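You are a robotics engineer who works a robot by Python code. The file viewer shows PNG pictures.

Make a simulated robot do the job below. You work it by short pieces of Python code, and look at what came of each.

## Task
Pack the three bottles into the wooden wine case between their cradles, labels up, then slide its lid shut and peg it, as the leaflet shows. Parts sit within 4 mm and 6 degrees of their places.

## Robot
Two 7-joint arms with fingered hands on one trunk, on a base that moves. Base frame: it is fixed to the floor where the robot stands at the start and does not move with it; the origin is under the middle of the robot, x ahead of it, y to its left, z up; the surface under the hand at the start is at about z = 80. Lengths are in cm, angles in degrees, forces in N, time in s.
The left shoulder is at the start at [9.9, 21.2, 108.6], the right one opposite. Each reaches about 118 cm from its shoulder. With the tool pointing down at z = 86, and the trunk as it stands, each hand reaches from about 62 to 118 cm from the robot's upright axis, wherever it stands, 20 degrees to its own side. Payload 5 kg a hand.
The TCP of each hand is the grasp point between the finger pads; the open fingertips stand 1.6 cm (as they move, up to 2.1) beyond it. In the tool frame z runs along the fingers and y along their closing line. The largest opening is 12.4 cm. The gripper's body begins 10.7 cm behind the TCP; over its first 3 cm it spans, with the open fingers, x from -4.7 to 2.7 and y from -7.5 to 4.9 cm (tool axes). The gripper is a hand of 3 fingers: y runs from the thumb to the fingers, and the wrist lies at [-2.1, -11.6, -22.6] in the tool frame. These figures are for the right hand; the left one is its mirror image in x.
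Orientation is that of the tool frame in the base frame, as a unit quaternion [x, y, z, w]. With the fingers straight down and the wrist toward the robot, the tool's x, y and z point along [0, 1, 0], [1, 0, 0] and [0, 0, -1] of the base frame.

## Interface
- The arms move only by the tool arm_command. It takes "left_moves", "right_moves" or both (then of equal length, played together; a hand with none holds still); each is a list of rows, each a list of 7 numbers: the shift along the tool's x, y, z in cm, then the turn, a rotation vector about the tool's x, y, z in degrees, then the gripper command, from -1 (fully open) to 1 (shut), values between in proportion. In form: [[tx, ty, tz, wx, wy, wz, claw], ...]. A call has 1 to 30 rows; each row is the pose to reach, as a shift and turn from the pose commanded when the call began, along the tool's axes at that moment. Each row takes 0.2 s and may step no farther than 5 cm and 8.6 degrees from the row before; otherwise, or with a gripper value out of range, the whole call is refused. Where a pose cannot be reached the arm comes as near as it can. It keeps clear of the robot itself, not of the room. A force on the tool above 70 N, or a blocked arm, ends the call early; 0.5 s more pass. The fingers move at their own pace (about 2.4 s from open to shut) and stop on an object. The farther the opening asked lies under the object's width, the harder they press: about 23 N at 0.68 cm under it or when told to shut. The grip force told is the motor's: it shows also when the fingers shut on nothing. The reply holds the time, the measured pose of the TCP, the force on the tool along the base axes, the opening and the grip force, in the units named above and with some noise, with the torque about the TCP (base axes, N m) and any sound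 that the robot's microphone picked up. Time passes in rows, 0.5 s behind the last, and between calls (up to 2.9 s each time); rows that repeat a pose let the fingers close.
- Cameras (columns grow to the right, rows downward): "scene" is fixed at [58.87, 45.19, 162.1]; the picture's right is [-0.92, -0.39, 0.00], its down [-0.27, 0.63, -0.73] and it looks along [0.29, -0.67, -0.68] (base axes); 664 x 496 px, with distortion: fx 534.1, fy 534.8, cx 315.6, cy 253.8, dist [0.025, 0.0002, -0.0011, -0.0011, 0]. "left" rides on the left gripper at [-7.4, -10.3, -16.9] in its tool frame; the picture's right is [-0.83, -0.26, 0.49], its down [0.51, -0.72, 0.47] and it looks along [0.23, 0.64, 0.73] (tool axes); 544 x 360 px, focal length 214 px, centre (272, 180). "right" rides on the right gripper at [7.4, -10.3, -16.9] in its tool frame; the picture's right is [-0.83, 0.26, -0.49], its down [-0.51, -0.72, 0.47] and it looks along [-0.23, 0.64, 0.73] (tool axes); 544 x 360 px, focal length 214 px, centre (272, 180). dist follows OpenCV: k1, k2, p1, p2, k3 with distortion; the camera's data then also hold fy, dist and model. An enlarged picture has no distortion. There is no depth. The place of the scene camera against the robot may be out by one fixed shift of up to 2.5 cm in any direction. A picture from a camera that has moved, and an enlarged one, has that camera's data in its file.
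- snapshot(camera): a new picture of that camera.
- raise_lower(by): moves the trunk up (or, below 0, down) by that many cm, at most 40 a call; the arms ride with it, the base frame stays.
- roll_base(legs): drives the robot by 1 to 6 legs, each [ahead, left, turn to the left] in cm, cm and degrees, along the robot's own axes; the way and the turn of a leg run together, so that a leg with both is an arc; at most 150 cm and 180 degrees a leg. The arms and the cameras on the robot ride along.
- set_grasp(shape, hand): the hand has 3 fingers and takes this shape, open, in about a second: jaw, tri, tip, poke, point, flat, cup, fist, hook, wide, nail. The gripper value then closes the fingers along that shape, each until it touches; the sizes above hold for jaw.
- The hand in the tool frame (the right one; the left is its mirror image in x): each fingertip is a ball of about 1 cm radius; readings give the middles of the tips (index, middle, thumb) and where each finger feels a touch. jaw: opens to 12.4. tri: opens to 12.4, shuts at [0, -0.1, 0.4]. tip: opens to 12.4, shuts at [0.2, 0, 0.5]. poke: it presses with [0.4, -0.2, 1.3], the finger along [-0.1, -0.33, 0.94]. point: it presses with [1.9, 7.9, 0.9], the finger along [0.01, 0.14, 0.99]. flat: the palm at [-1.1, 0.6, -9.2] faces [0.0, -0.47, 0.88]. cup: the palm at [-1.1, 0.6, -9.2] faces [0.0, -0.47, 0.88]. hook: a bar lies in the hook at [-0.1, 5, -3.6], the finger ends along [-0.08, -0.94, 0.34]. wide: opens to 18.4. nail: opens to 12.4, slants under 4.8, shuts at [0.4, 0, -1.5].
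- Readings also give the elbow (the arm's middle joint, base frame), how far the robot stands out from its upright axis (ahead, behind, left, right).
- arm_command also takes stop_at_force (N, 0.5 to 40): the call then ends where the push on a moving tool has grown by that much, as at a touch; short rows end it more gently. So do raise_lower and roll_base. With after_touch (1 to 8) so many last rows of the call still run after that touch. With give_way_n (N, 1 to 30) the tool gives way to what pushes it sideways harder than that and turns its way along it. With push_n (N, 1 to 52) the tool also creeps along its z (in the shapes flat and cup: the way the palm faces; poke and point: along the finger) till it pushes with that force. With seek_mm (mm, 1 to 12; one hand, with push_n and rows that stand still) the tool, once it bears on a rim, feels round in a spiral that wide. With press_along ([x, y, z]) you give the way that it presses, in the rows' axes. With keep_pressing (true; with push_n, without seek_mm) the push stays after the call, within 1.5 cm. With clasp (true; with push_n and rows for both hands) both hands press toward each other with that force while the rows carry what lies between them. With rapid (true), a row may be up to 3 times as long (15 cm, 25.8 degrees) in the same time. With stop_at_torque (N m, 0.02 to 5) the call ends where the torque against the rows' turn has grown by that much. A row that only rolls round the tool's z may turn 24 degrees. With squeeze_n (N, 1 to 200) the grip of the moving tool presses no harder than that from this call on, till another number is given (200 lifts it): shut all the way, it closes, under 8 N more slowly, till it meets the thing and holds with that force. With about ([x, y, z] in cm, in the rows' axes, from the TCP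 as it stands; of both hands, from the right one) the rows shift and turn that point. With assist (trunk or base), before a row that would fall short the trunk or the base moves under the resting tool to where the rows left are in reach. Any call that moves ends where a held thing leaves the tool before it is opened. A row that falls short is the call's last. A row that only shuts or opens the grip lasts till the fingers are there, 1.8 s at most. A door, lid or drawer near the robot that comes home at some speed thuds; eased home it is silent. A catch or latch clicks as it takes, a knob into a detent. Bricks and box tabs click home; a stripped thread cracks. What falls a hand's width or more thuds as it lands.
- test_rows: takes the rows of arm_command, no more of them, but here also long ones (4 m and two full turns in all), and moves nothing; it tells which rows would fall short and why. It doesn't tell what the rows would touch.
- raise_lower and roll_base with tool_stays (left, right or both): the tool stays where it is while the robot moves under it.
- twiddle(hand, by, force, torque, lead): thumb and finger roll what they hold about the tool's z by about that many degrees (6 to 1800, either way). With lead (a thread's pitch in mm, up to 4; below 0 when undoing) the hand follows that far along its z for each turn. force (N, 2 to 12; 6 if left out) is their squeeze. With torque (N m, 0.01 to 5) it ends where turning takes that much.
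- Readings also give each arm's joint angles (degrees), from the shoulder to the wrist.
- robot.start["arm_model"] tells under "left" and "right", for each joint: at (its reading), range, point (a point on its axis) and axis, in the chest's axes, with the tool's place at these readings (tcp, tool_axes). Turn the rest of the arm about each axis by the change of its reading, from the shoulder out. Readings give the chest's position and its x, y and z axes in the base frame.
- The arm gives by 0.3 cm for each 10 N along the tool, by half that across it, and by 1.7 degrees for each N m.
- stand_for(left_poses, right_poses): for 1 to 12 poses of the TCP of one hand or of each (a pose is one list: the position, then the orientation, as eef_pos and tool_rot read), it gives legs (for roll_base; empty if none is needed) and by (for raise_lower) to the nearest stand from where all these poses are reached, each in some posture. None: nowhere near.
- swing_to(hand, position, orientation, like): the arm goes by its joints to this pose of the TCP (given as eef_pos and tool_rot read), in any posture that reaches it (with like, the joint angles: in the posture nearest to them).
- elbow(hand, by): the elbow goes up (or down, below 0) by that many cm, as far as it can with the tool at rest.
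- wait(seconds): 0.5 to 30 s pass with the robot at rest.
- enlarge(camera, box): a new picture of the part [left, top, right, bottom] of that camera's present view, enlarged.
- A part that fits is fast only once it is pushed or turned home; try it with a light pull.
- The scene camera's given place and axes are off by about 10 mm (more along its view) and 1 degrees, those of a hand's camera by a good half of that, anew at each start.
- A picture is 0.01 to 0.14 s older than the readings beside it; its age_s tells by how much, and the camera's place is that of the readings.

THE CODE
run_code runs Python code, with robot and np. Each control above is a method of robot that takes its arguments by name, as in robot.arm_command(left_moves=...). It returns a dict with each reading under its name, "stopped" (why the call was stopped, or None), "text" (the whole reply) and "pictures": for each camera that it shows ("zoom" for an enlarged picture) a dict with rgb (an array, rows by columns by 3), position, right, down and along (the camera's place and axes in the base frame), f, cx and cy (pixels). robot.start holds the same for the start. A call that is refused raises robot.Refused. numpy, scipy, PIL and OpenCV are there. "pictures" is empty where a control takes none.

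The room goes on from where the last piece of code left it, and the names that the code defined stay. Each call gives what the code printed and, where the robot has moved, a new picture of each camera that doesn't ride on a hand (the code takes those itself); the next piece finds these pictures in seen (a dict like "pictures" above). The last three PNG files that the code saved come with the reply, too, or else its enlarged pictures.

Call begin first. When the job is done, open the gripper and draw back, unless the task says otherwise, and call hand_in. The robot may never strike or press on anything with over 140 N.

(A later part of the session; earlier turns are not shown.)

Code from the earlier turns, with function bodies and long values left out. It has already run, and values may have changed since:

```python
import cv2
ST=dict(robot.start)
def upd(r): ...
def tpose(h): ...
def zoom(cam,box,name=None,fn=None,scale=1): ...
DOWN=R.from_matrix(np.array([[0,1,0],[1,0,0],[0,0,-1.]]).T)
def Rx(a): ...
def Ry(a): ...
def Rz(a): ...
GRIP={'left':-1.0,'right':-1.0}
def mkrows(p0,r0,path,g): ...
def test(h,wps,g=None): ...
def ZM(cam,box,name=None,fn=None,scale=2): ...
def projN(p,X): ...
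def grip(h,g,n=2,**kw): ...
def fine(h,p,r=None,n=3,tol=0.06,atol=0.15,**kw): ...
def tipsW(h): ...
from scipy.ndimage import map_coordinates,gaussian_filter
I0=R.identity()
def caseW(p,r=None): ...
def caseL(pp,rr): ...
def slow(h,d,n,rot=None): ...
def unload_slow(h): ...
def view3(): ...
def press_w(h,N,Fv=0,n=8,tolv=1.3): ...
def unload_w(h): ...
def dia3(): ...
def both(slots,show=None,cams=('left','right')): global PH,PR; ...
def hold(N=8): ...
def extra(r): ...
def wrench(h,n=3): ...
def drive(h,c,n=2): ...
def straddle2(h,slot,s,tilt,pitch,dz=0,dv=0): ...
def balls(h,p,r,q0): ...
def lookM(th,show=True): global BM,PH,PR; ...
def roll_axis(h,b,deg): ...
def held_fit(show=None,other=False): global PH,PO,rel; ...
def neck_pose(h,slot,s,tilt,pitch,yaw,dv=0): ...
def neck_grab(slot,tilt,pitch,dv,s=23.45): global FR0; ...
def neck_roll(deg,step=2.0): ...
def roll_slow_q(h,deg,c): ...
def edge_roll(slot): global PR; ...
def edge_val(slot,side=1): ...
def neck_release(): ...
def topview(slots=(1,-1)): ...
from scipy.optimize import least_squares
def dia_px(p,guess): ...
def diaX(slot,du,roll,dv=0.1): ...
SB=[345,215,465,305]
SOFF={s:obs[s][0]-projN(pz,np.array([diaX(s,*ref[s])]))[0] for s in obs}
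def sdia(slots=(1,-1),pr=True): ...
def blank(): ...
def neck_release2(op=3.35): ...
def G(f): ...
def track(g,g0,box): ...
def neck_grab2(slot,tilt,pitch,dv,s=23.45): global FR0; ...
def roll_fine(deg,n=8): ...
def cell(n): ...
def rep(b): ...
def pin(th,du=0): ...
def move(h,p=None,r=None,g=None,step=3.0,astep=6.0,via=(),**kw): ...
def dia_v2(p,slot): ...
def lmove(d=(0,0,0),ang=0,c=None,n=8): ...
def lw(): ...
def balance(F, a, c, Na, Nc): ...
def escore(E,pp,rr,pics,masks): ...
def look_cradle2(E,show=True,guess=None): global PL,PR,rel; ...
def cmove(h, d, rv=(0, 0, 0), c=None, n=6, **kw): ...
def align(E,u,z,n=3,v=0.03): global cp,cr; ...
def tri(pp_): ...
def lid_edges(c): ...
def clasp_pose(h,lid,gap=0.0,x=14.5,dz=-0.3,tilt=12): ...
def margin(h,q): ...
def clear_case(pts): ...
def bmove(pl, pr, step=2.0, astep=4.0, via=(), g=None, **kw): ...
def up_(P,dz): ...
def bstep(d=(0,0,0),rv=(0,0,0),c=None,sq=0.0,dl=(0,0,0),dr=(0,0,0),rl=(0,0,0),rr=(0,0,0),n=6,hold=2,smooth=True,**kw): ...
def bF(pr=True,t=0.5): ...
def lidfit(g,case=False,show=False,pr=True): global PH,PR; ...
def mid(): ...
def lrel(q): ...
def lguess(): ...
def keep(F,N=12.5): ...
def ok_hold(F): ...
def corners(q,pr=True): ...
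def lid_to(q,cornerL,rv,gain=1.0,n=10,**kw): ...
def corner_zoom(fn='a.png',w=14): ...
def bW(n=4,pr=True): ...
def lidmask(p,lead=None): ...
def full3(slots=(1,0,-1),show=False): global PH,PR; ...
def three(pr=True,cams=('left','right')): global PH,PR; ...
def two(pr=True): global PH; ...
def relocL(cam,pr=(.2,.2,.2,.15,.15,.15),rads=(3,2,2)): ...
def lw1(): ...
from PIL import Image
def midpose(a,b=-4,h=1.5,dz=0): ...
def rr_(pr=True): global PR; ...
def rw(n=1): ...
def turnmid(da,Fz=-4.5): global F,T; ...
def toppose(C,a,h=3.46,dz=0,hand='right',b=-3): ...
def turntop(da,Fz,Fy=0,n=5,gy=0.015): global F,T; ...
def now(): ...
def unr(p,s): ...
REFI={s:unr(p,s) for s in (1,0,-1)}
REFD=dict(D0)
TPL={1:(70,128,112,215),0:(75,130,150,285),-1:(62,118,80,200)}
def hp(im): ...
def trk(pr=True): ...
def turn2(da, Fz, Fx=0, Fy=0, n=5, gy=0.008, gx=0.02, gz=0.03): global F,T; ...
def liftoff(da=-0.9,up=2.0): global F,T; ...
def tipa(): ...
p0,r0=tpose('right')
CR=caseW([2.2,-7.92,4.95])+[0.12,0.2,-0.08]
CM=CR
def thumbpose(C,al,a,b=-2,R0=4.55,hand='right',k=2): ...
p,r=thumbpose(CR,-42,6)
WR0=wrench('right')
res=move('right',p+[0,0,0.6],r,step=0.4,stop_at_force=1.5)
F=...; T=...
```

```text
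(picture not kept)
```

```python
def side(dy,k=2,phi=33,dx=0,ff=0.0,n=4,slot=-1):
    global F,T
    w=tipsW('right')[k]; d=w-CM; al=abs(np.degrees(np.arctan2(d[1],d[2])))
    Fz=max(3.0,abs(F[1])/np.tan(np.radians(min(al+phi,75))))
    cmove('right',[dx+np.clip(F[0]*0.02,-.06,.06)*(dx==0),dy,ff+np.clip((F[2]-Fz)*0.03,-.12,.12)],n=n)
    w=wrench('right',1); F=w[0]-WR0[0]; d=tipsW('right')[k]-CM; tc=ST['right_touch']
    print('F',F.round(1),'al %.0f'%np.degrees(np.arctan2(d[1],d[2])),'V %.2f z %.2f'%tuple(w[2][1:]),[None if t is None else t[1:] for t in tc] if tc else None,end=''); o=trk(); return o
for i in range(10):
    o=side(0.12,ff=0.03)
    if F[1]<-20 or (-1 in o and o[-1][1]>-0.5): break
blank()
```

```text
F [-0.7 -4.2  3. ] al -42 V -7.17 z 88.88 [None, None, [-6.69, 0.95]]      L   8.1 u-0.08 (d  8.0) | M  -9.9 u 0.33 (d  6.9) | R  -8.1 u 0.11 (d -7.7)
F [-0.6 -4.4  2.2] al -40 V -7.03 z 88.92 [None, None, [-6.76, 0.85]]      L   8.2 u-0.08 (d  8.1) | M  -9.9 u 0.33 (d  7.4) | R  -6.6 u 0.12 (d -6.1)
F [ 0.3 -4.   2.2] al -40 V -7.00 z 88.92 [None, None, [-6.62, 0.97]]      L   8.2 u-0.08 (d  8.1) | M  -9.8 u 0.33 (d  7.5) | R  -6.7 u 0.11 (d -6.2)
F [-0.7 -4.8  3.1] al -39 V -6.91 z 88.88 [None, None, [-6.87, 0.9]]      L   8.3 u-0.08 (d  8.2) | M  -9.8 u 0.33 (d  4.2) | R  -5.9 u 0.13 (d -5.3)
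F [-0.3 -4.9  3.2] al -38 V -6.94 z 89.09 [None, None, [-6.66, 0.93]]      L   8.3 u-0.08 (d  8.2) | M  -9.8 u 0.33 (d  4.3) | R  -5.1 u 0.13 (d -4.4)
F [ 0.2 -5.9  3.1] al -37 V -6.67 z 88.98 [None, None, [-6.81, 0.95]]      L   8.3 u-0.08 (d  8.2) | M  -9.8 u 0.33 (d  4.0) | R  -4.8 u 0.13 (d -4.1)
F [-0.5 -6.4  3.1] al -37 V -6.70 z 88.96 [None, None, [-6.81, 0.78]]      L   8.4 u-0.08 (d  8.3) | M  -9.8 u 0.33 (d  4.4) | R  -4.6 u 0.13 (d -3.9)
F [-0.5 -6.4  2.9] al -37 V -6.54 z 89.01 [None, None, [-6.99, 0.83]]      L   8.4 u-0.08 (d  8.3) | M  -9.8 u 0.33 (d  3.5) | R  -4.5 u 0.13 (d -3.8)
F [-0.7 -7.   3. ] al -35 V -6.50 z 89.04 [None, None, [-6.88, 0.79]]      L   8.4 u-0.08 (d  8.3) | M  -9.7 u 0.33 (d --) | R  -4.4 u 0.14 (d -3.8)
F [-0.4 -5.5  4.6] al -34 V -6.33 z 89.08 [None, None, [-7.01, 0.81]]      L   8.4 u-0.08 (d  8.3) | M  -9.8 u 0.33 (d  1.7) | R  -4.5 u 0.13 (d -3.8)
at 5381 s; pictures: scene, z.png
```

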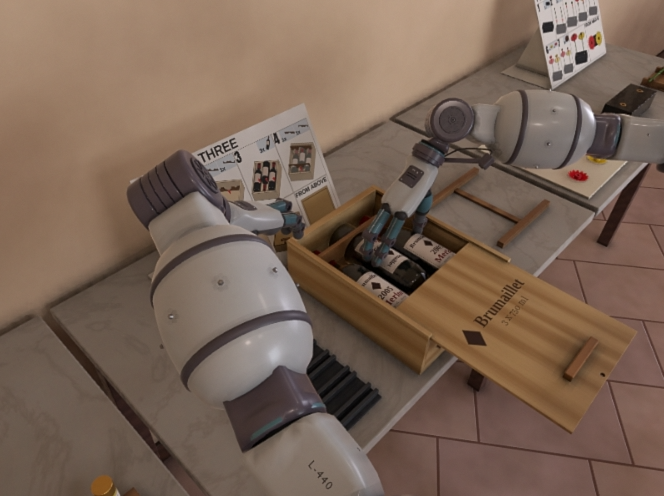

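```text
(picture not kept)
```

```python
cmove('right',[0,-0.5,0.35],n=4); cmove('right',[0,-0.3,0.3],n=3)
p,r=thumbpose(CR,-46,5,R0=4.4); fine('right',p+[0,0,0.6],r); WR0=wrench('right'); 
res=move('right',p+[0,0,0.05],r,step=0.25,stop_at_force=2); F,T=rw(); tipa(); trk()
def press(Fy,Fz,k=2,gy=0.04,gz=0.035,lim=0.25,dx=None,n=4):
    global F
    cmove('right',[np.clip(F[0]*0.02,-.06,.06) if dx is None else dx,np.clip((F[1]-Fy)*gy,-lim,lim),np.clip((F[2]-Fz)*gz,-lim,lim)],n=n)
    w=wrench('right',1); F=w[0]-WR0[0]; d=tipsW('right')[k]-CM; tc=ST['right_touch']; al=np.degrees(np.arctan2(d[1],d[2]))
    print('F',F.round(1),'al %.0f dir %.0f'%(al,np.degrees(np.arctan2(F[1],F[2]))),'V %.2f z %.2f'%tuple(w[2][1:]),[None if t is None else t[1:] for t in tc] if tc else None,end=''); return trk(),al
for i in range(7):
    m=min(20,np.hypot(F[1],F[2])+7); o,al=press(-m*np.sin(np.radians(52)),m*np.cos(np.radians(52)))
    if np.hypot(F[1],F[2])>18: break
blank()
```

```text
>> stopped in row 4 (right hand): the force on the tool changed by as much as was asked; the commanded pose now lies on the row's line, as far along as the tool got
STOPPED: stopped in row 4 (right hand): the force on the tool changed by as much as was asked; the commanded pose now lies on the row's line, as far along as the tool got
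   F [-0.3 -0.6  1.2] T about axis -0.7 p [82.12 -7.19 88.89] rx 5.2 open 11.8 0.0 [None, None, [0.1, -6.75, 0.93]]
      index r 11.93 al 69 | thumb r 4.50 al -44
      L   8.5 u-0.08 (d  8.4) | M  -9.9 u 0.33 (d  7.1) | R  -7.7 u 0.10 (d -7.5)
F [-0.2 -1.2  3.1] al -43 dir -21 V -7.04 z 88.81 [None, None, [-6.93, 1.0]]      L   8.5 u-0.08 (d  8.4) | M  -9.9 u 0.33 (d 10.1) | R  -8.2 u 0.10 (d -8.0)
F [-0.6 -5.2  4.3] al -44 dir -51 V -7.04 z 88.74 [None, None, [-6.82, 0.83]]      L   8.6 u-0.08 (d  8.5) | M  -9.8 u 0.33 (d 10.6) | R  -6.2 u 0.13 (d -5.6)
F [-0.5 -7.2  6.1] al -42 dir -50 V -6.93 z 88.76 [None, None, [-6.94, 0.84]]      L   8.7 u-0.08 (d  8.6) | M  -9.7 u 0.33 (d 12.1) | R  -5.2 u 0.15 (d -4.5)
F [-0.1 -9.1  8.1] al -40 dir -49 V -6.79 z 88.66 [None, None, [-6.88, 0.83]]      L   8.8 u-0.08 (d  8.7) | M  -9.6 u 0.33 (d  5.1) | R  -4.7 u 0.15 (d -4.0)
F [ -0.4 -10.3   9.7] al -42 dir -47 V -6.69 z 88.59 [None, None, [-7.02, 0.82]]      L   8.9 u-0.08 (d  8.8) | M  -9.5 u 0.34 (d  4.7) | R  -4.6 u 0.16 (d -3.8)
F [ -1.  -10.5   9.9] al -38 dir -47 V -6.33 z 88.73 [None, None, [-7.21, 0.71]]      L   9.0 u-0.08 (d  8.9) | M  -9.5 u 0.34 (d-46.2) | R  -4.5 u 0.16 (d -3.7)
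F [ -1.5 -13.1  11.7] al -38 dir -48 V -6.20 z 88.51 [None, None, [-7.22, 0.64]]      L   9.1 u-0.08 (d  9.0) | M  -9.4 u 0.34 (d-46.2) | R  -4.3 u 0.16 (d -3.5)
at 5414 s; pictures: scene, z.png
```

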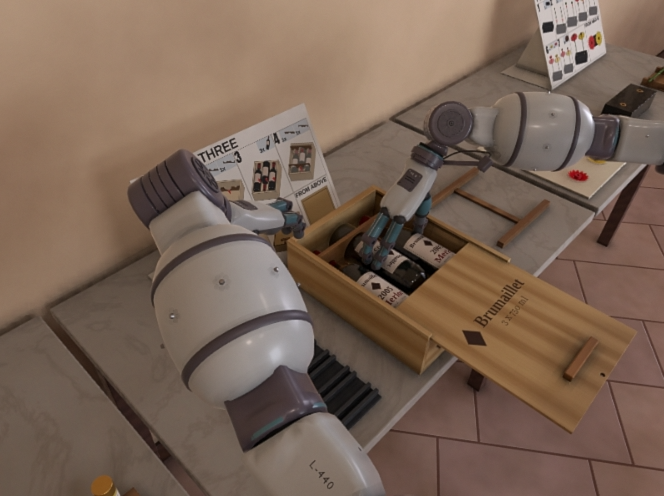

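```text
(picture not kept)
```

```python
for i in range(5):
    o,al=press(-17.5,8.5,lim=0.2); print('        ',ST['right_fingertips'][2])
    if abs(al)<30 or (-1 in o and o[-1][1]>-1.5): break
blank()
```

```text
F [ -1.1 -14.6  10.6] al -40 dir -54 V -6.27 z 88.49 [None, None, [-7.3, 0.68]]      L   9.2 u-0.08 (d  9.1) | M  -9.4 u 0.34 (d-46.2) | R  -4.1 u 0.17 (d -3.3)
         [-0.03, -7.69, 0.0]
F [ -0.5 -14.7   8.2] al -39 dir -61 V -5.99 z 88.56 [None, None, [-7.5, 0.59]]      L   9.3 u-0.08 (d  9.2) | M  -9.3 u 0.34 (d-46.2) | R  -3.8 u 0.16 (d -3.0)
         [0.01, -7.95, -0.08]
F [ -0.  -15.8   8.8] al -36 dir -61 V -5.86 z 88.50 [None, None, [-7.43, 0.63]]      L   9.4 u-0.08 (d  9.3) | M  -9.3 u 0.34 (d-46.2) | R  -3.6 u 0.17 (d -2.8)
         [-0.07, -7.87, -0.11]
F [  0.5 -15.4   8.8] al -37 dir -60 V -6.10 z 88.62 [None, None, [-7.4, 0.62]]      L   9.6 u-0.08 (d  9.4) | M  -9.2 u 0.34 (d-46.2) | R  -3.5 u 0.17 (d -2.6)
         [0.01, -7.83, -0.14]
F [  0.1 -15.5   9.6] al -34 dir -58 V -5.89 z 88.69 [None, None, [-7.56, 0.72]]      L   9.7 u-0.08 (d  9.5) | M  -9.1 u 0.34 (d-46.2) | R  -3.3 u 0.17 (d -2.5)
         [-0.07, -7.7, -0.02]
at 5432 s; pictures: scene, z.png
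```

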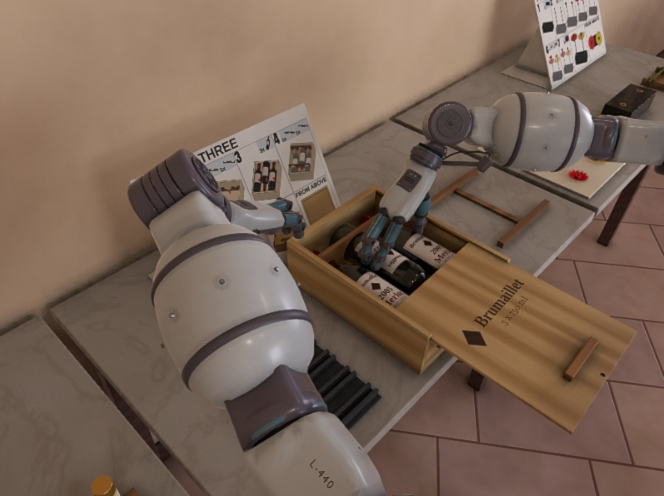

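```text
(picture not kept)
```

```python
BX1=[385,215,465,285]; BX2=[330,190,410,260]
def shots(): return [np.asarray(zoom('scene',b)['rgb']).astype('float32') for b in (BX1,BX2)]
S1=shots(); trk()
for i in range(6):
    o,al=press(0,0,lim=0.35,gy=0.06)
    if i==1: S2=shots()
    if np.linalg.norm(F)<1: break
cmove('right',[0,-0.1,0.6],n=3); trk(); S3=shots()
Image.fromarray(np.concatenate([S1[0],S3[0]],1).astype('uint8')).save('a.png'); Image.fromarray(np.concatenate([S1[1],S3[1]],1).astype('uint8')).save('b.png'); blank(); print(S1[0].shape)
```

```text
L   9.8 u-0.08 (d  9.6) | M  -9.1 u 0.34 (d-46.2) | R  -3.3 u 0.17 (d -2.5)
F [ -0.7 -12.6   5.7] al -35 dir -66 V -6.19 z 88.82 [None, None, [-7.19, 0.6]]      L   9.8 u-0.08 (d  9.7) | M  -9.1 u 0.34 (d-46.2) | R  -3.3 u 0.17 (d -2.5)
F [ 0.7 -8.3  5.5] al -35 dir -56 V -6.38 z 88.85 [None, None, [-6.99, 0.8]]      L   9.8 u-0.08 (d  9.6) | M  -9.2 u 0.34 (d  3.1) | R  -3.4 u 0.17 (d -2.6)
F [ 1.9 -5.3  3. ] al -34 dir -60 V -6.47 z 88.98 [None, None, [-6.89, 0.78]]      L   9.7 u-0.09 (d  9.6) | M  -9.2 u 0.34 (d  4.0) | R  -3.5 u 0.16 (d -2.7)
F [ 1.  -3.4  2.9] al -32 dir -50 V -6.56 z 89.24 [None, None, [-6.63, 0.98]]      L   9.7 u-0.09 (d  9.6) | M  -9.3 u 0.34 (d  4.0) | R  -3.7 u 0.16 (d -2.9)
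F [ 0.7 -2.1  2.8] al -36 dir -37 V -6.70 z 89.10 [None, None, [-6.51, 0.97]]      L   9.7 u-0.08 (d  9.6) | M  -9.3 u 0.34 (d-46.2) | R  -5.0 u 0.15 (d -4.3)
F [-0.3 -1.2  1. ] al -35 dir -51 V -6.88 z 89.18 [None, None, [-6.51, 0.99]]      L   9.7 u-0.08 (d  9.6) | M  -9.3 u 0.34 (d-46.2) | R  -6.4 u 0.14 (d -6.0)
      L   9.6 u-0.08 (d  9.5) | M  -9.4 u 0.34 (d  1.3) | R  -7.0 u 0.14 (d -6.6)
(498, 664, 3)
at 5459 s; pictures: scene, a.png, b.png, z.png
```

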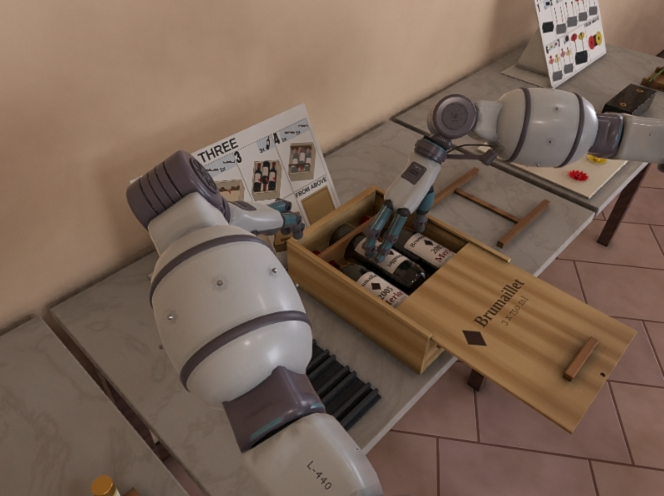

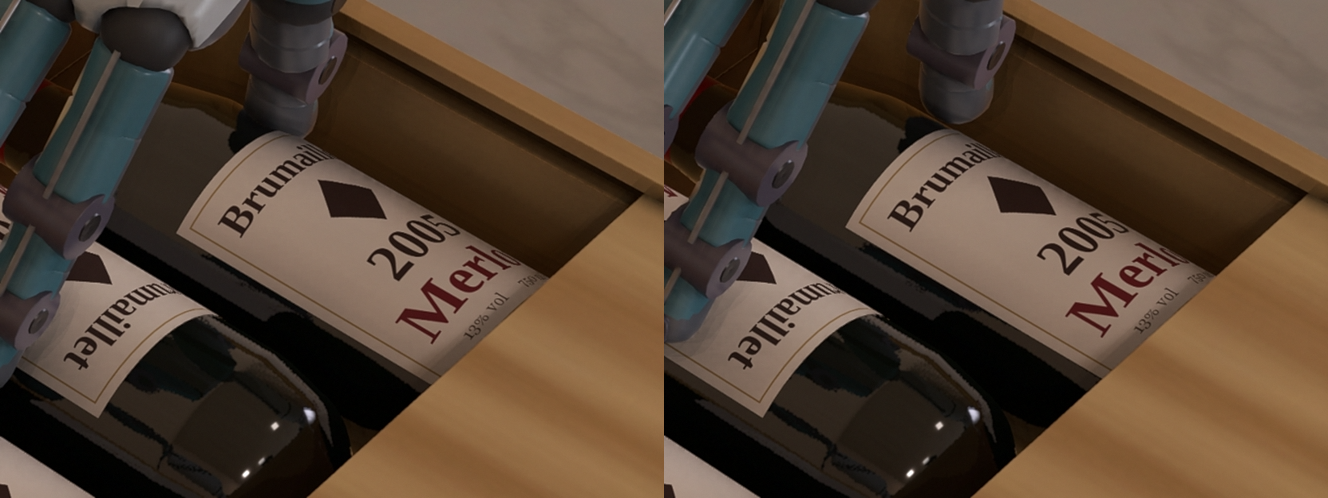

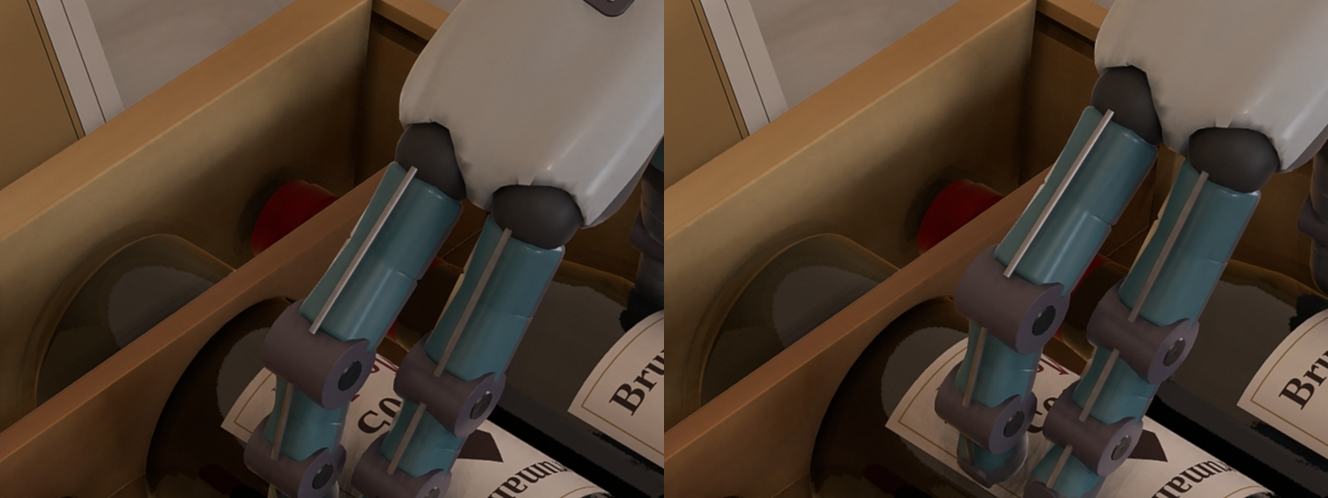

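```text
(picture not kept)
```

```python
def lk(A,B,box,d=None,ch=None):
    x0,y0,x1,y1=box; f=(lambda I:I.mean(-1)) if ch is None else (lambda I:I[...,0]-I[...,1])
    a=cv2.GaussianBlur(f(A),(0,0),1.5); b=cv2.GaussianBlur(f(B),(0,0),1.5); Y,X=np.mgrid[y0:y1,x0:x1].astype('float32')
    def res(t):
        s=t if d is None else t[0]*np.array(d); w=map_coordinates(b,[Y+s[1],X+s[0]],order=3).ravel(); v=a[y0:y1,x0:x1].ravel()
        return (w-w.mean())/w.std()-(v-v.mean())/v.std()
    return least_squares(res,[0.3] if d is not None else [0.3,0.3],diff_step=None,x_scale=1,method='trf',jac='3-point').x
pz=ZM('scene',BX1); X0=diaX(-1,0,0); e=[(projN(pz,np.array([X0+v]))[0]-projN(pz,np.array([X0]))[0]) for v in np.eye(3)]; print('px per cm U,V,Z',np.round(e,1))
n=np.array([e[0][1],-e[0][0]]); n/=np.linalg.norm(n); n*=np.sign(n@e[1]); print('normal',n.round(2),'V',(n@e[1]).round(1),'Z',(n@e[2]).round(1))
for nm,i,box,dd,ch in [('limb u-2',0,(385,170,440,196),n,None),('near edge',0,(230,262,330,325),n,None),('B',0,(218,185,265,240),None,None),('M of Merlot',0,(395,295,450,345),None,None),('diamond',0,(312,175,392,225),None,None),('mid text',0,(60,300,150,375),None,None),('wall',0,(430,55,560,150),n,None),('cap limb',1,(292,172,335,198),n,1),('cap near',1,(245,215,262,245),n,1),('cap',1,(246,175,300,225),None,1),('far corner',1,(355,2,400,30),None,None)]:
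    t=lk(S3[i],S1[i],box,dd,ch); print('%-12s'%nm,t.round(2),'normal %.2f'%(t[0] if dd is not None else t@n))
blank()
```

```text
px per cm U,V,Z [[-28.5 -16.3]
 [-20.5  16.6]
 [  5.3 -25.9]]
normal [-0.5   0.87] V 24.6 Z -25.1
limb u-2     [2.68] normal 2.68
near edge    [7.74] normal 7.74
B            [ 4.1 -5.7] normal -6.98
M of Merlot  [-5.98  6.21] normal 8.35
diamond      [-5.33  3.73] normal 5.88
mid text     [-0.36  0.43] normal 0.55
wall         [0.42] normal 0.42
cap limb     [1.12] normal 1.12
cap near     [4.14] normal 4.14
cap          [-1.62  0.48] normal 1.21
far corner   [-0.26  0.31] normal 0.40
at 5459 s; pictures: z.png
```

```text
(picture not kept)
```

```python
p0,r0=tpose('right'); move('right',p0+[0,0.3,6.5],r0,step=1.5,stop_at_force=3)
move('left',[84,38,106],Rz(-60)*DOWN,stop_at_force=5)
CL=caseW([2.4,8.03,4.95])+[0.12,0.2,-0.08]; CM=CL
p,r=thumbpose(CL,-31,-3,R0=4.5); print([caseL(p+r.apply(t),I0)[0].round(2) for t in ST['right_fingertips']])
test('right',[(p+[0,0,7],r),(p,r)])
move('right',p+[0,0,6.5],r,step=2,stop_at_force=3); move('right',p+[0,0,1.5],r,step=1,stop_at_force=2); fine('right',p+[0,0,0.8],r); WR0=wrench('right'); trk()
for i in range(8):
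    slow('right',[0,0,-0.2],4); F,T=rw()
    if np.linalg.norm(F)>1.5: break
tipa(); trk(); z=zoom('scene',[305,195,485,335],fn='a.png',scale=1.3); blank()
```

```text
[array([ 1.82, 20.23,  7.75]), array([ 4.2 , 20.26,  7.71]), array([2.51, 5.91, 8.73])]
every row is in reach
right fingertips at the last pose, as now bent (base frame): [[82.0, -14.4, 87.7], [84.2, -15.3, 87.6], [77.5, -28.1, 88.7]]
      L   9.6 u-0.08 (d  9.6) | M  -9.4 u 0.34 (d -8.8) | R  -7.0 u 0.14 (d -6.5)
   F [ 0.2  0.1 -0.1] T about axis 1.6 p [82.58  9.62 89.26] rx -2.9 open 11.99 0.1 None
   F [-0.1 -0.   0.2] T about axis 1.3 p [82.54  9.52 88.88] rx -2.9 open 11.99 0.0 None
   F [ 0.1 -0.  -0.1] T about axis 1.3 p [82.39  9.53 88.76] rx -2.9 open 11.99 0.1 None
   F [0.1 0.  0.4] T about axis 1.8 p [82.31  9.72 88.41] rx -3.0 open 11.96 0.2 [None, None, [0.02, -6.92, 1.19]]
   F [ 0.9 -1.5  1.5] T about axis 2.8 p [82.31  9.61 88.41] rx -3.2 open 11.7 0.0 [None, None, [0.12, -7.05, 1.02]]
      index r 12.25 al 77 | thumb r 4.58 al -31
      L  10.0 u-0.09 (d 10.0) | M  -9.3 u 0.34 (d -8.7) | R  -7.3 u 0.13 (d -6.9)
at 5491 s; pictures: scene, a.png, z.png
```

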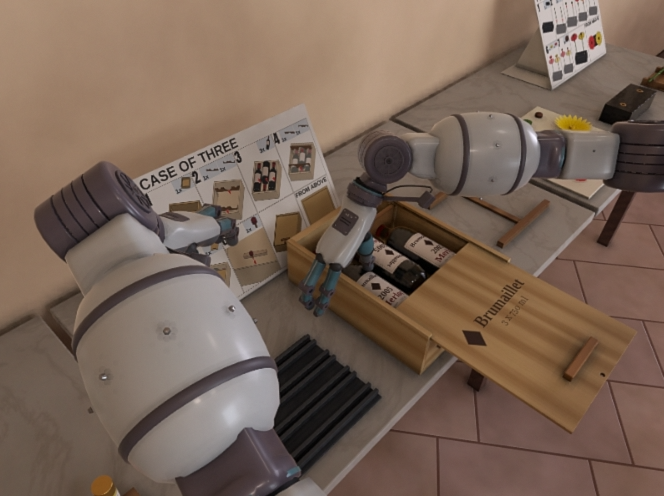

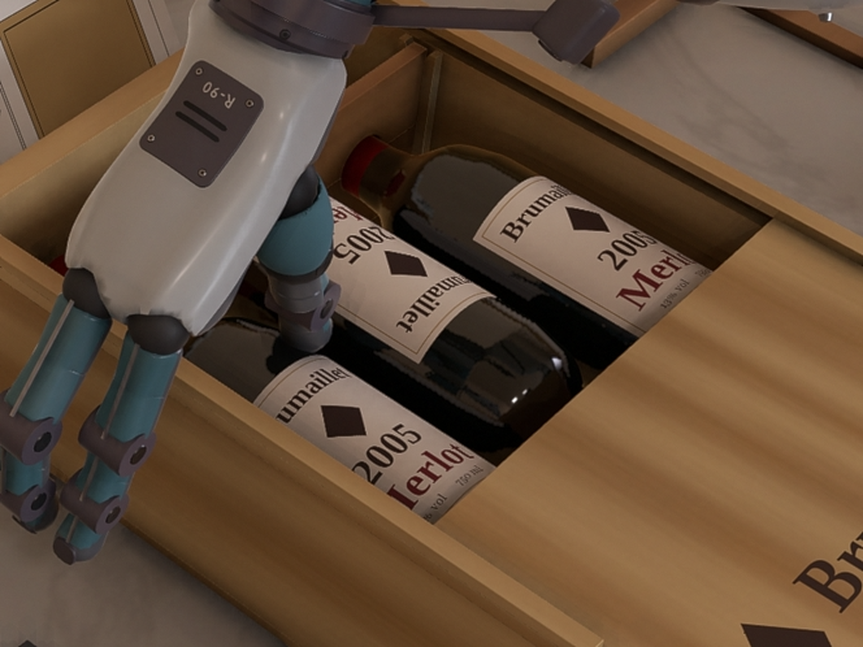

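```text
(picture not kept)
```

```python
def stepR(d,rv=(0,0,0),n=4,k=2):
    global F,T
    cmove('right',d,rv,c=tipsW('right')[k],n=n)
    w=wrench('right',1); F=w[0]-WR0[0]; p,r=tpose('right'); T=(w[1]-WR0[1]+np.cross(p-CM,F))[0]; e=tipsW('right')[k]-CM; al=np.degrees(np.arctan2(e[1],e[2])); tc=ST['right_touch'] or [None]*3
    print('%.0f F'%ST['time_s'],F.round(1),'T %.0f al %.0f'%(T,al),'V %.2f z %.2f rx %.1f'%(p[1],p[2],np.degrees(np.arcsin(r.apply([0,0,1])[1]))),'tipy %.2f'%ST['right_fingertips'][k][1],[None if t is None else t[1:] for t in tc][k],'' if sum(t is not None for t in tc)<2 else 'MORE',end=''); return trk()
for i in range(9):
    o=stepR([np.clip(F[0]*0.02,-.06,.06),np.clip((F[1]+0.08*F[2])*0.04,-.12,.12),-0.25 if F[2]<17 else -0.12],(0.3 if F[2]<20 else 0.15,0,0))
    if F[2]>25 or (1 in o and o[1][1]<3.5): break
blank()
```

```text
5493 F [ 0.8 -5.   4.6] T 5 al -32 V 9.37 z 88.32 rx -3.4 tipy -7.07 [-6.84, 1.05]       L  10.2 u-0.09 (d 10.1) | M  -9.2 u 0.34 (d -8.6) | R  -7.3 u 0.14 (d -6.7)
5497 F [-0.5 -3.8  5.8] T 5 al -33 V 9.43 z 88.23 rx -3.3 tipy -7.19 [-7.02, 0.92]       L  10.1 u-0.08 (d 10.0) | M  -9.2 u 0.34 (d -8.6) | R  -7.3 u 0.14 (d -6.8)
5500 F [ 0.1 -2.6  8.8] T -13 al -35 V 9.24 z 88.26 rx -3.1 tipy -7.14 [-6.87, 0.9]       L   8.1 u-0.09 (d  7.9) | M  -9.2 u 0.34 (d -8.5) | R  -7.2 u 0.14 (d -6.7)
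5503 F [ 0.8 -3.   9.8] T -13 al -36 V 9.27 z 88.00 rx -3.1 tipy -7.14 [-6.82, 0.83]       L   6.5 u-0.09 (d  6.3) | M  -9.2 u 0.34 (d -8.5) | R  -7.3 u 0.14 (d -6.8)
5506 F [ 0.6 -2.2 11.9] T -26 al -38 V 9.09 z 87.93 rx -3.0 tipy -7.09 [-6.81, 0.84]       L   6.2 u-0.09 (d  6.0) | M  -9.2 u 0.34 (d -8.5) | R  -7.3 u 0.13 (d -6.7)
5509 F [ 1.2 -2.2 15.6] T -34 al -38 V 9.09 z 87.89 rx -3.1 tipy -7.09 [-6.83, 0.83]       L   5.9 u-0.10 (d  5.6) | M  -9.2 u 0.34 (d -8.5) | R  -7.3 u 0.13 (d -6.7)
5513 F [-1.5 -4.7  7.7] T -12 al -49 V 8.97 z 87.35 rx -1.9 tipy -7.36 [-6.99, 0.53]       L  -5.1 u-0.14 (d -5.4) | M  -8.9 u 0.34 (d -8.1) | R  -7.5 u 0.14 (d -6.8)
at 5514 s; pictures: scene, z.png
```

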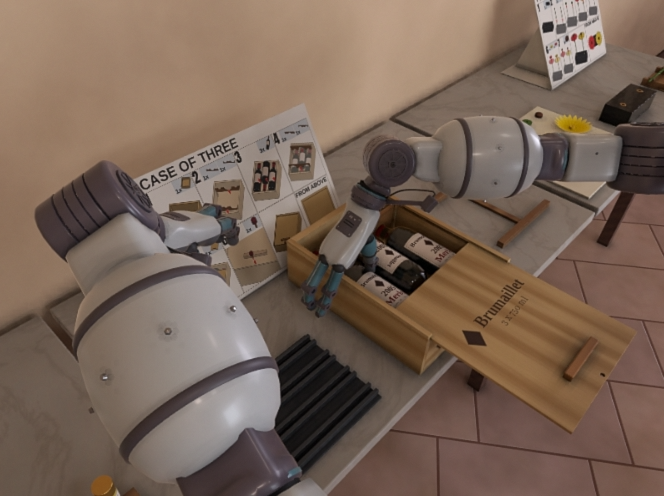

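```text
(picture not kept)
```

```python
o=stepR([0.05,-0.25,0.45],(-0.5,0,0),n=3); o=stepR([0,-0.25,0.2],n=2)
p,r=thumbpose(CL,-55,-3,R0=4.55); fine('right',p+[0,0,0.25],r,n=2); o=stepR([0,0,-0.2],n=3)
def lat(Fy,phi=24,Fx=0,sg=1,lim=0.25,k=2,n=4,gy=0.05):
    e=tipsW('right')[k]-CM; al=abs(np.degrees(np.arctan2(e[1],e[2]))); Fz=abs(F[1])/np.tan(np.radians(min(al+phi,85)))
    return stepR([np.clip((F[0]-Fx)*0.04,-.12,.12),np.clip((F[1]-Fy)*gy,-lim,lim),np.clip((F[2]-Fz)*0.035,-.12,.12)],k=k,n=n)
for i in range(7):
    o=lat(-17,phi=8 if abs(F[1])<8 else 22,Fx=0 if abs(F[1])<8 else -3)
    if (1 in o and o[1][1]>1.0): break
blank()
```

```text
5518 F [-1.1 -2.9  2.7] T 2 al -48 V 8.73 z 87.47 rx -1.5 tipy -7.10 [-6.8, 0.54]       L  -7.0 u-0.10 (d -7.2) | M  -8.8 u 0.35 (d -8.0) | R  -7.5 u 0.14 (d -6.8)
5521 F [-0.7 -1.8  0.7] T 5 al -47 V 8.55 z 87.54 rx -1.5 tipy -6.92 [-6.46, 0.62]       L  -6.8 u-0.10 (d -7.0) | M  -8.8 u 0.34 (d -8.0) | R  -7.5 u 0.14 (d -6.8)
5526 F [-0.4 -1.4  2. ] T -4 al -53 V 7.89 z 87.24 rx -3.4 tipy -6.85 [-6.4, 0.89]       L  -7.3 u-0.10 (d -7.4) | M  -8.9 u 0.34 (d -8.1) | R  -7.6 u 0.14 (d -6.9)
5530 F [-0.2 -2.2  1. ] T -3 al -56 V 8.16 z 87.11 rx -3.3 tipy -7.16 [-6.39, 0.85]       L  -6.8 u-0.10 (d -7.0) | M  -8.8 u 0.34 (d -8.0) | R  -7.6 u 0.14 (d -6.8)
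5533 F [-0.  -3.4  1.4] T 3 al -54 V 8.08 z 87.15 rx -3.3 tipy -7.04 [-6.5, 0.73]       L  -6.6 u-0.10 (d -6.8) | M  -8.8 u 0.34 (d -8.0) | R  -7.6 u 0.14 (d -6.8)
5537 F [-0.7 -5.1  2. ] T 7 al -52 V 8.32 z 87.22 rx -3.4 tipy -7.22 [-6.62, 0.82]       L  -1.1 u-0.08 (d -6.5) | M  -8.7 u 0.34 (d -7.9) | R  -7.5 u 0.14 (d -6.8)
5540 F [ 0.4 -6.6  3.4] T 3 al -50 V 8.68 z 87.17 rx -3.6 tipy -7.25 [-6.78, 0.87]       L   6.2 u-0.06 (d -4.4) | M  -8.7 u 0.34 (d -7.8) | R  -7.5 u 0.14 (d -6.7)
at 5541 s; pictures: scene, z.png
```

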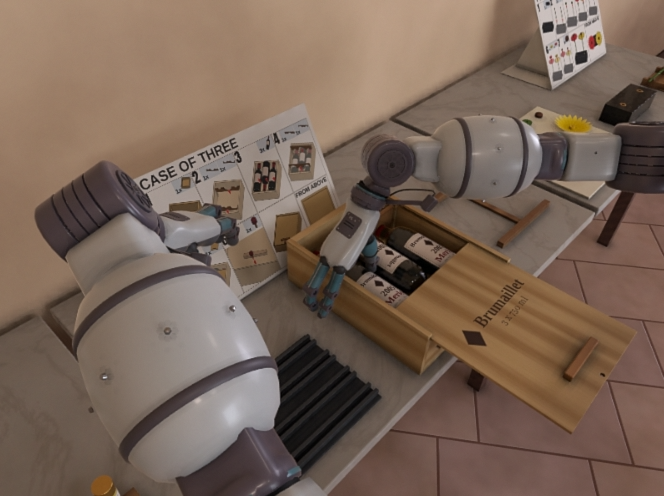

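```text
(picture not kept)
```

```python
def trk(pr=True):
    p=ZM('scene',SB); out={}; txt=[]
    for s in (1,0,-1):
        o=dia_px(p,projN(p,np.array([diaX(s,0,0)]))[0]+SOFF[s]); d=None; tx=None
        if o is not None:
            d=least_squares(lambda y:projN(p,np.array([diaX(s,y[0],y[1])]))[0]+SOFF[s]-o[0],[0,0]).x
            exp={1:1490+21*d[1],0:1290+24*d[1],-1:1140+21*d[1]}[s]
            if abs(o[1]/exp-1)>0.1 or abs(d[0]-0.15)>0.6: d=None
        if d is None:
            r0,r1,c0,c1=TPL[s]; A=hp(unr(p,s)); t=hp(REFI[s])[r0:r1,c0:c1]; m=58
            M=cv2.matchTemplate(A[r0-30:r1+30,c0-m:c1+m],t,cv2.TM_CCOEFF_NORMED); i,j=np.unravel_index(M.argmax(),M.shape)
            if M.max()>0.6 and 0<i<M.shape[0]-1 and 0<j<M.shape[1]-1:
                sub=lambda a,b,c:0.5*(a-c)/(a-2*b+c); di=i-30+sub(*M[i-1:i+2,j]); dj=j-m+sub(*M[i,j-1:j+2]); sg=1 if s else -1
                tx=(REFD[s][0]-sg*di/40,REFD[s][1]-sg*np.degrees(dj/40/3.68))
        v=d if d is not None else tx
        if v is not None: out[s]=(float(v[0]),float(v[1]))
        txt.append(' --' if v is None else '%.1f%s u%.2f'%(v[1],'' if d is not None else 't',v[0]))
    if pr: print('  L '+txt[0]+' |M '+txt[1]+' |R '+txt[2])
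    return out
def dia_px(p,guess):
    g=np.asarray(p['rgb']).astype('float32').mean(-1); x,y=int(guess[0]),int(guess[1]); w=48
    sub=g[y-w:y+w,x-w:x+w]; bg=np.percentile(sub,80); m=(sub<0.5*bg).astype('uint8'); m=cv2.morphologyEx(m,cv2.MORPH_OPEN,np.ones((7,7),'uint8'))
    n,lab,st,ce=cv2.connectedComponentsWithStats(m); c=[j for j in range(1,n) if 600<st[j,4]<1600]
    if not c: return None
    j=min(c,key=lambda j:np.hypot(*(ce[j]-w))); mm=cv2.dilate((lab==j).astype('uint8'),np.ones((3,3),'uint8'))>0
    lo=np.median(sub[lab==j]); wt=np.clip((bg*0.9-sub)/(bg*0.9-lo),0,1)*mm; Y,X=np.mgrid[:2*w,:2*w]
    return np.array([(wt*X).sum()/wt.sum()+x-w+.5,(wt*Y).sum()/wt.sum()+y-w+.5]),wt.sum()
sdia((1,0,-1)); trk()
for i in range(7):
    o=lat(-17,phi=10 if abs(F[1])<10 else 22,Fx=0 if abs(F[1])<10 else -3,lim=0.3,gy=0.06)
    if (1 in o and o[1][1]>1.0): break
blank()
```

```text
scene {1: (-0.08, -4.4, 1289), 0: (0.31, -7.8, 1015), -1: (0.11, -6.7, 937)}
  L -4.4 u-0.08 |M -7.8 u0.31 |R -6.7 u0.11
5546 F [-0.4 -7.5  4.4] T 14 al -51 V 8.83 z 87.23 rx -3.8 tipy -7.51 [-6.88, 0.69]   L -5.5 u-0.08 |M -7.8 u0.32 |R -6.7 u0.11
5550 F [-0.4 -9.1  5. ] T 7 al -47 V 9.18 z 87.28 rx -3.9 tipy -7.51 [-6.97, 0.71]   L -3.8 u-0.07 |M -7.7 u0.31 |R -6.6 u0.11
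5553 F [ -0.5 -12.9   5.2] T 17 al -43 V 9.38 z 87.35 rx -3.9 tipy -7.59 [-7.09, 0.62]   L -3.6 u-0.07 |M -7.6 u0.31 |R -6.5 u0.11
5556 F [ -2.1 -13.9   6.9] T 20 al -43 V 9.42 z 87.34 rx -4.1 tipy -7.67 [-7.21, 0.58]   L -3.4 u-0.06 |M -7.5 u0.31 |R -6.4 u0.11
5559 F [ -2.4 -15.1   6.4] T 23 al -41 V 9.65 z 87.37 rx -4.0 tipy -7.72 [-7.28, 0.58]   L -3.2 u-0.06 |M -7.5 u0.31 |R -6.4 u0.11
5563 F [ -3.4 -13.4   8.8] T 15 al -39 V 9.74 z 87.51 rx -4.3 tipy -7.78 [-7.32, 0.52]   L -3.1 u-0.05 |M -7.4 u0.31 |R -6.3 u0.11
5566 F [ -2.6 -16.5   8.3] T 20 al -40 V 9.75 z 87.39 rx -4.4 tipy -7.69 [-7.31, 0.59]   L -2.9 u-0.05 |M -7.3 u0.31 |R -6.3 u0.11
at 5567 s; pictures: scene, z.png
```

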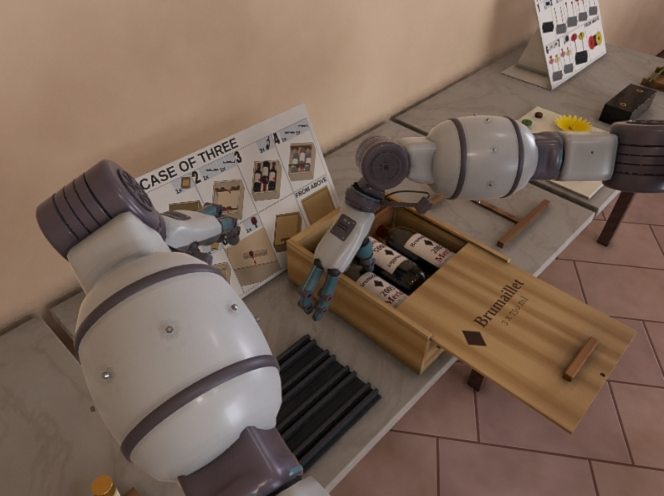

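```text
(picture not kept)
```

```python
for i in range(4):
    o=stepR([np.clip(F[0]*0.05,-.15,.15),np.clip(F[1]*0.06,-.5,.5),np.clip(F[2]*0.035,0.05,.25)],n=3)
    if np.linalg.norm(F)<2: break
o=stepR([0,-0.2,0.8],n=3)
p0,r0=tpose('right'); move('right',p0+[0,0,6],r0,step=1.5,stop_at_force=3); o=trk()
CR=caseW([0.75,-7.92,4.95])+[0.12,0.3,-0.08]; CM=CR
p,r=thumbpose(CR,33,-7,R0=4.55,k=0,b=0); print([caseL(p+r.apply(t),I0)[0].round(2) for t in ST['right_fingertips']])
move('right',p+[0,0,6],r,step=2.5,stop_at_force=3); move('right',p+[0,0,1.5],r,step=1,stop_at_force=2); fine('right',p+[0,0,0.8],r); WR0=wrench('right'); trk()
for i in range(8):
    slow('right',[0,0,-0.2],4); F,T=rw()
    if np.linalg.norm(F)>1.5: break
tipa(); trk(); z=zoom('scene',[345,195,485,315],fn='a.png',scale=1.3); blank()
```

```text
5571 F [ -0.1 -11.8   5.4] T 20 al -40 V 9.56 z 87.46 rx -3.9 tipy -7.49 [-7.01, 0.63]   L -2.9 u-0.05 |M -7.4 u0.31 |R -6.3 u0.11
5574 F [ 2.4 -8.2  3.8] T 13 al -39 V 9.22 z 87.64 rx -3.7 tipy -7.25 [-6.85, 0.71]   L -3.0 u-0.07 |M -7.5 u0.31 |R -6.5 u0.11
5577 F [ 1.4 -3.1  2.6] T 4 al -41 V 9.01 z 87.60 rx -3.4 tipy -7.15 [-6.54, 0.79]   L -4.5 u-0.08 |M -7.6 u0.31 |R -6.5 u0.11
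5580 F [ 0.6 -1.9  1. ] T -1 al -43 V 8.76 z 87.79 rx -3.3 tipy -7.00 [-6.52, 0.86]   L -6.2 u-0.08 |M -7.6 u0.31 |R -6.6 u0.11
5583 F [-0.1  0.3 -0.2] T 2 al -41 V 8.61 z 88.46 rx -3.1 tipy -7.21 None   L -6.5 u-0.08 |M -7.8 u0.32 |R -6.6 u0.11
  L -6.4 u-0.08 |M -7.8 u0.32 |R -6.6 u0.11
[array([ 0.88, -5.14,  8.69]), array([ 3.26, -5.13,  8.56]), array([  1.81, -19.27,  10.58])]
  L -6.5 u-0.08 |M -7.9 u0.32 |R -6.6 u0.11
   F [ 0.1 -0.  -0.1] T about axis 0.7 p [ 81.66 -15.63  90.57] rx -6.9 open 12.35 0.1 None
   F [-0.5 -0.  -0.3] T about axis 3.4 p [ 81.58 -15.7   90.35] rx -6.9 open 12.35 0.1 None
   F [-0.  -0.2 -0.1] T about axis 1.1 p [ 81.47 -15.67  90.16] rx -6.9 open 12.35 0.0 None
   F [-0.3  0.5  0.8] T about axis 2.2 p [ 81.56 -15.69  89.94] rx -6.7 open 12.36 0.1 [[0.94, 6.46, 1.0], [-1.49, 6.44, 1.19], None]
   F [0.7 1.6 1. ] T about axis 4.3 p [ 81.63 -15.56  89.83] rx -6.6 open 12.29 0.1 [[0.84, 6.39, 1.01], [-1.48, 6.48, 1.09], None]
      index r 4.55 al 32 | thumb r 12.91 al -64
  L -6.8 u-0.08 |M -7.9 u0.32 |R -6.9 u0.11
at 5612 s; pictures: scene, a.png, z.png
```

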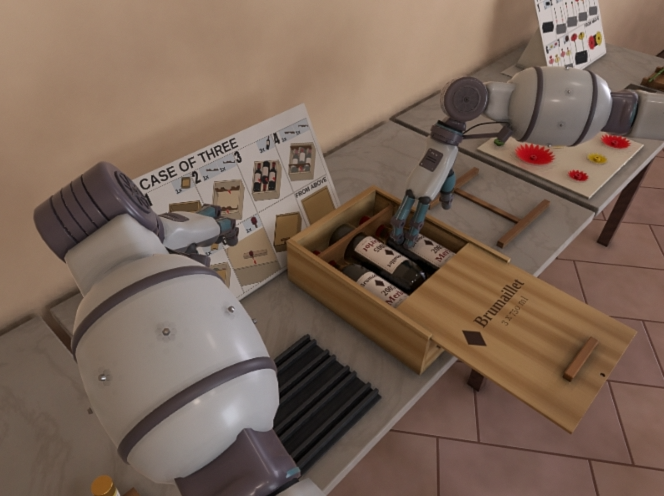

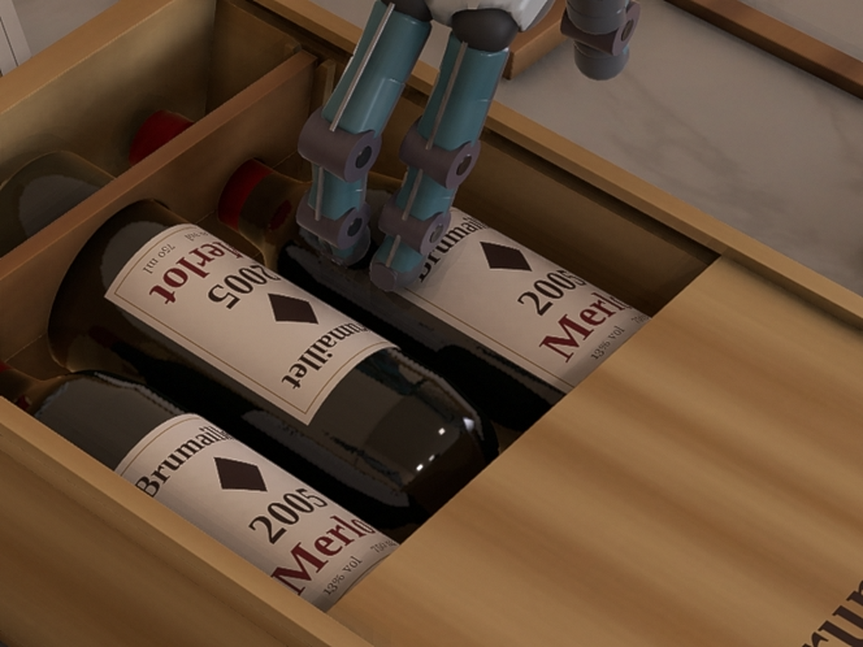

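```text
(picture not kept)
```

```python
for i in range(12):
    big=F[2]<12.5
    o=stepR([np.clip(F[0]*0.02,-.06,.06),np.clip((F[1]-0.17*F[2]-0.3)*0.03,-.1,.1) if big else 0.0,-0.2 if big else -0.06],(-0.25 if big else 0,0,0),k=0)
    if F[2]>19 or (-1 in o and o[-1][1]>-0.5): break
blank()
```

```text
5614 F [0.8 2.3 2.2] T 0 al 37 V -15.38 z 89.78 rx -7.2 tipy 7.09 [6.5, 1.08] MORE  L -6.8 u-0.08 |M -8.0 u0.31 |R -6.9 u0.11
5616 F [-0.9  1.6  3.4] T -0 al 38 V -15.50 z 89.49 rx -6.9 tipy 7.19 [6.62, 0.92] MORE  L -6.8 u-0.08 |M -8.0 u0.32 |R -6.7 u0.11
5618 F [0.2 1.8 4.2] T 4 al 42 V -15.33 z 89.26 rx -7.0 tipy 7.20 [6.65, 0.92] MORE  L -6.9 u-0.08 |M -8.0 u0.31 |R -6.8 u0.11
5619 F [1.  3.7 5.7] T 4 al 40 V -15.11 z 89.37 rx -7.0 tipy 6.94 [6.38, 0.92] MORE  L -7.0 u-0.08 |M -8.1 u0.32 |R -7.0 u0.10
5621 F [0.  2.4 5.7] T 9 al 44 V -15.09 z 89.34 rx -7.5 tipy 7.13 [6.52, 0.9] MORE  L -6.9 u-0.08 |M -8.1 u0.31 |R -6.6 u0.11
5623 F [0.1 3.5 6.6] T 6 al 45 V -15.02 z 89.22 rx -7.5 tipy 7.15 [6.5, 0.85] MORE  L -7.0 u-0.08 |M -8.2 u0.32 |R -6.9 u0.11
5625 F [-0.1  4.9  8.1] T 8 al 47 V -14.98 z 89.02 rx -7.4 tipy 7.08 [6.46, 0.88] MORE  L -7.0 u-0.08 |M -8.2 u0.32 |R -6.1 u0.11
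5627 F [-0.6  3.2  6.9] T 8 al 51 V -14.99 z 88.71 rx -7.7 tipy 7.26 [6.71, 0.93] MORE  L -7.1 u-0.08 |M -8.3 u0.32 |R -6.1 u0.11
5629 F [-0.3  5.4  8.9] T 8 al 53 V -14.85 z 88.70 rx -7.9 tipy 7.24 [6.63, 0.88] MORE  L -7.2 u-0.08 |M -8.5 u0.32 |R -5.2 u0.11
5631 F [0.8 5.2 9.6] T 17 al 56 V -14.83 z 88.47 rx -7.8 tipy 7.21 [6.59, 0.95] MORE  L -7.3 u-0.08 |M -8.6 u0.31 |R -4.5 u0.11
5633 F [-0.4  8.6 10. ] T 19 al 58 V -14.26 z 88.38 rx -8.1 tipy 6.72 [6.29, 0.92] MORE  L -7.5 u-0.08 |M -8.9 u0.32 |R -6.7 u0.11
5635 F [-0.6  8.3 12.8] T 29 al 58 V -14.22 z 88.36 rx -8.1 tipy 6.65 [6.2, 0.88] MORE  L -7.5 u-0.08 |M -7.8 u0.32 |R -6.9 u0.10
at 5635 s; pictures: scene, z.png
```

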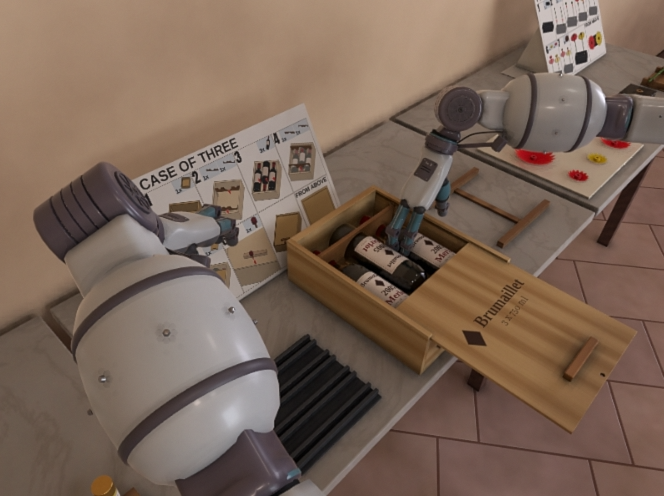

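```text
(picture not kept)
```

```python
for i in range(3):
    o=stepR([0,np.clip(F[1]*0.03,-.2,.2),0.4],k=0,n=3)
    if np.linalg.norm(F)<1.5: break
p0,r0=tpose('right'); move('right',p0+[0,-0.3,2],r0,step=0.7); move('right',p0+[0,0,9],r0,step=2,stop_at_force=4); trk()
def thumbpose2(C,al,a,yaw,b=0,R0=4.55,hand='right'):
    r=Rx(a)*Ry(b)*Rz(yaw)*DOWN; t=np.array(ST[hand+'_fingertips'])[2]
    return C+R0*np.array([0,np.sin(np.radians(al)),np.cos(np.radians(al))])-r.apply(t),r
CR=caseW([2.4,-7.92,4.95]); CL=caseW([2.4,8.03,4.95])
for yaw in (-45,-60,-75,-90):
    for nm,C in (('R',CR),('L',CL)):
        p,r=thumbpose2(C,33,-8,yaw); print('yaw',yaw,nm,end=' : ')
        res=robot.test_rows(right_moves=mkrows(*tpose('right'),[(p+[0,0,9],Rz(30)*DOWN),(p+[0,0,9],r),(p,r)],-1)); print(res['text'][:420].replace('\n',' | '))
blank()
```

```text
5637 F [-0.6  6.   8.4] T 19 al 55 V -14.25 z 88.72 rx -8.7 tipy 6.70 [6.25, 1.01] MORE  L -7.5 u-0.08 |M -6.3 u0.32 |R -7.1 u0.12
5639 F [-0.6  4.5  4.6] T 8 al 56 V -14.12 z 88.75 rx -9.1 tipy 6.62 [6.1, 1.02] MORE  L -7.4 u-0.08 |M -6.6 u0.32 |R -7.7 u0.11
5641 F [-0.1  3.3  0.9] T -2 al 50 V -14.25 z 89.01 rx -9.8 tipy 6.43 [5.97, 1.13] MORE  L -7.4 u-0.08 |M -7.1 u0.32 |R -8.3 u0.11
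  L -7.2 u-0.08 |M -8.3 u0.33 |R -7.1 u0.11
yaw -45 R : every row is in reach | right fingertips at the last pose, as now bent (base frame): [[79.5, -50.9, 89.8], [77.6, -52.3, 90.1], [73.2, -38.5, 88.8]]
yaw -45 L : every row is in reach | right fingertips at the last pose, as now bent (base frame): [[85.3, -36.1, 89.8], [83.4, -37.4, 90.1], [79.0, -23.7, 88.8]]
yaw -60 R : every row is in reach | right fingertips at the last pose, as now bent (base frame): [[76.1, -52.1, 90.1], [73.9, -52.9, 90.3], [73.2, -38.6, 88.8]]
yaw -60 L : every row is in reach | right fingertips at the last pose, as now bent (base frame): [[81.9, -37.3, 90.2], [79.7, -38.1, 90.4], [79.0, -23.7, 88.9]]
yaw -75 R : every row is in reach | right fingertips at the last pose, as now bent (base frame): [[72.5, -52.4, 90.3], [70.1, -52.6, 90.5], [73.2, -38.6, 88.8]]
yaw -75 L : every row is in reach | right fingertips at the last pose, as now bent (base frame): [[78.3, -37.5, 90.4], [75.9, -37.8, 90.5], [79.0, -23.7, 88.9]]
yaw -90 R : every row is in reach | right fingertips at the last pose, as now bent (base frame): [[68.9, -51.7, 90.4], [66.6, -51.3, 90.5], [73.2, -38.6, 88.8]]
yaw -90 L : every row is in reach | right fingertips at the last pose, as now bent (base frame): [[74.7, -36.9, 90.5], [72.4, -36.5, 90.5], [79.0, -23.7, 88.9]]
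at 5646 s; pictures: scene, z.png
```

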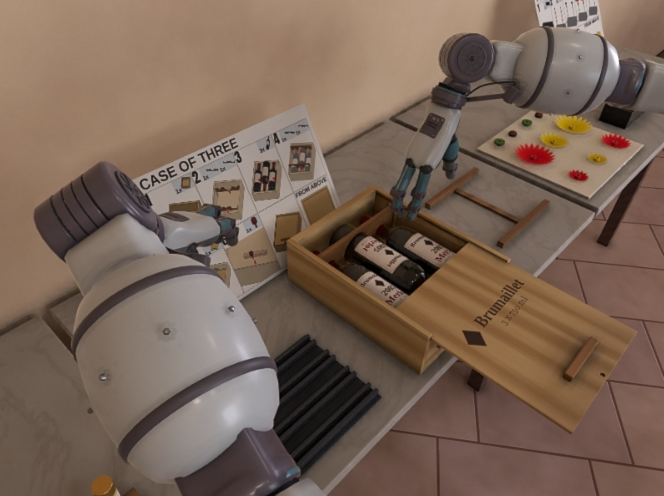

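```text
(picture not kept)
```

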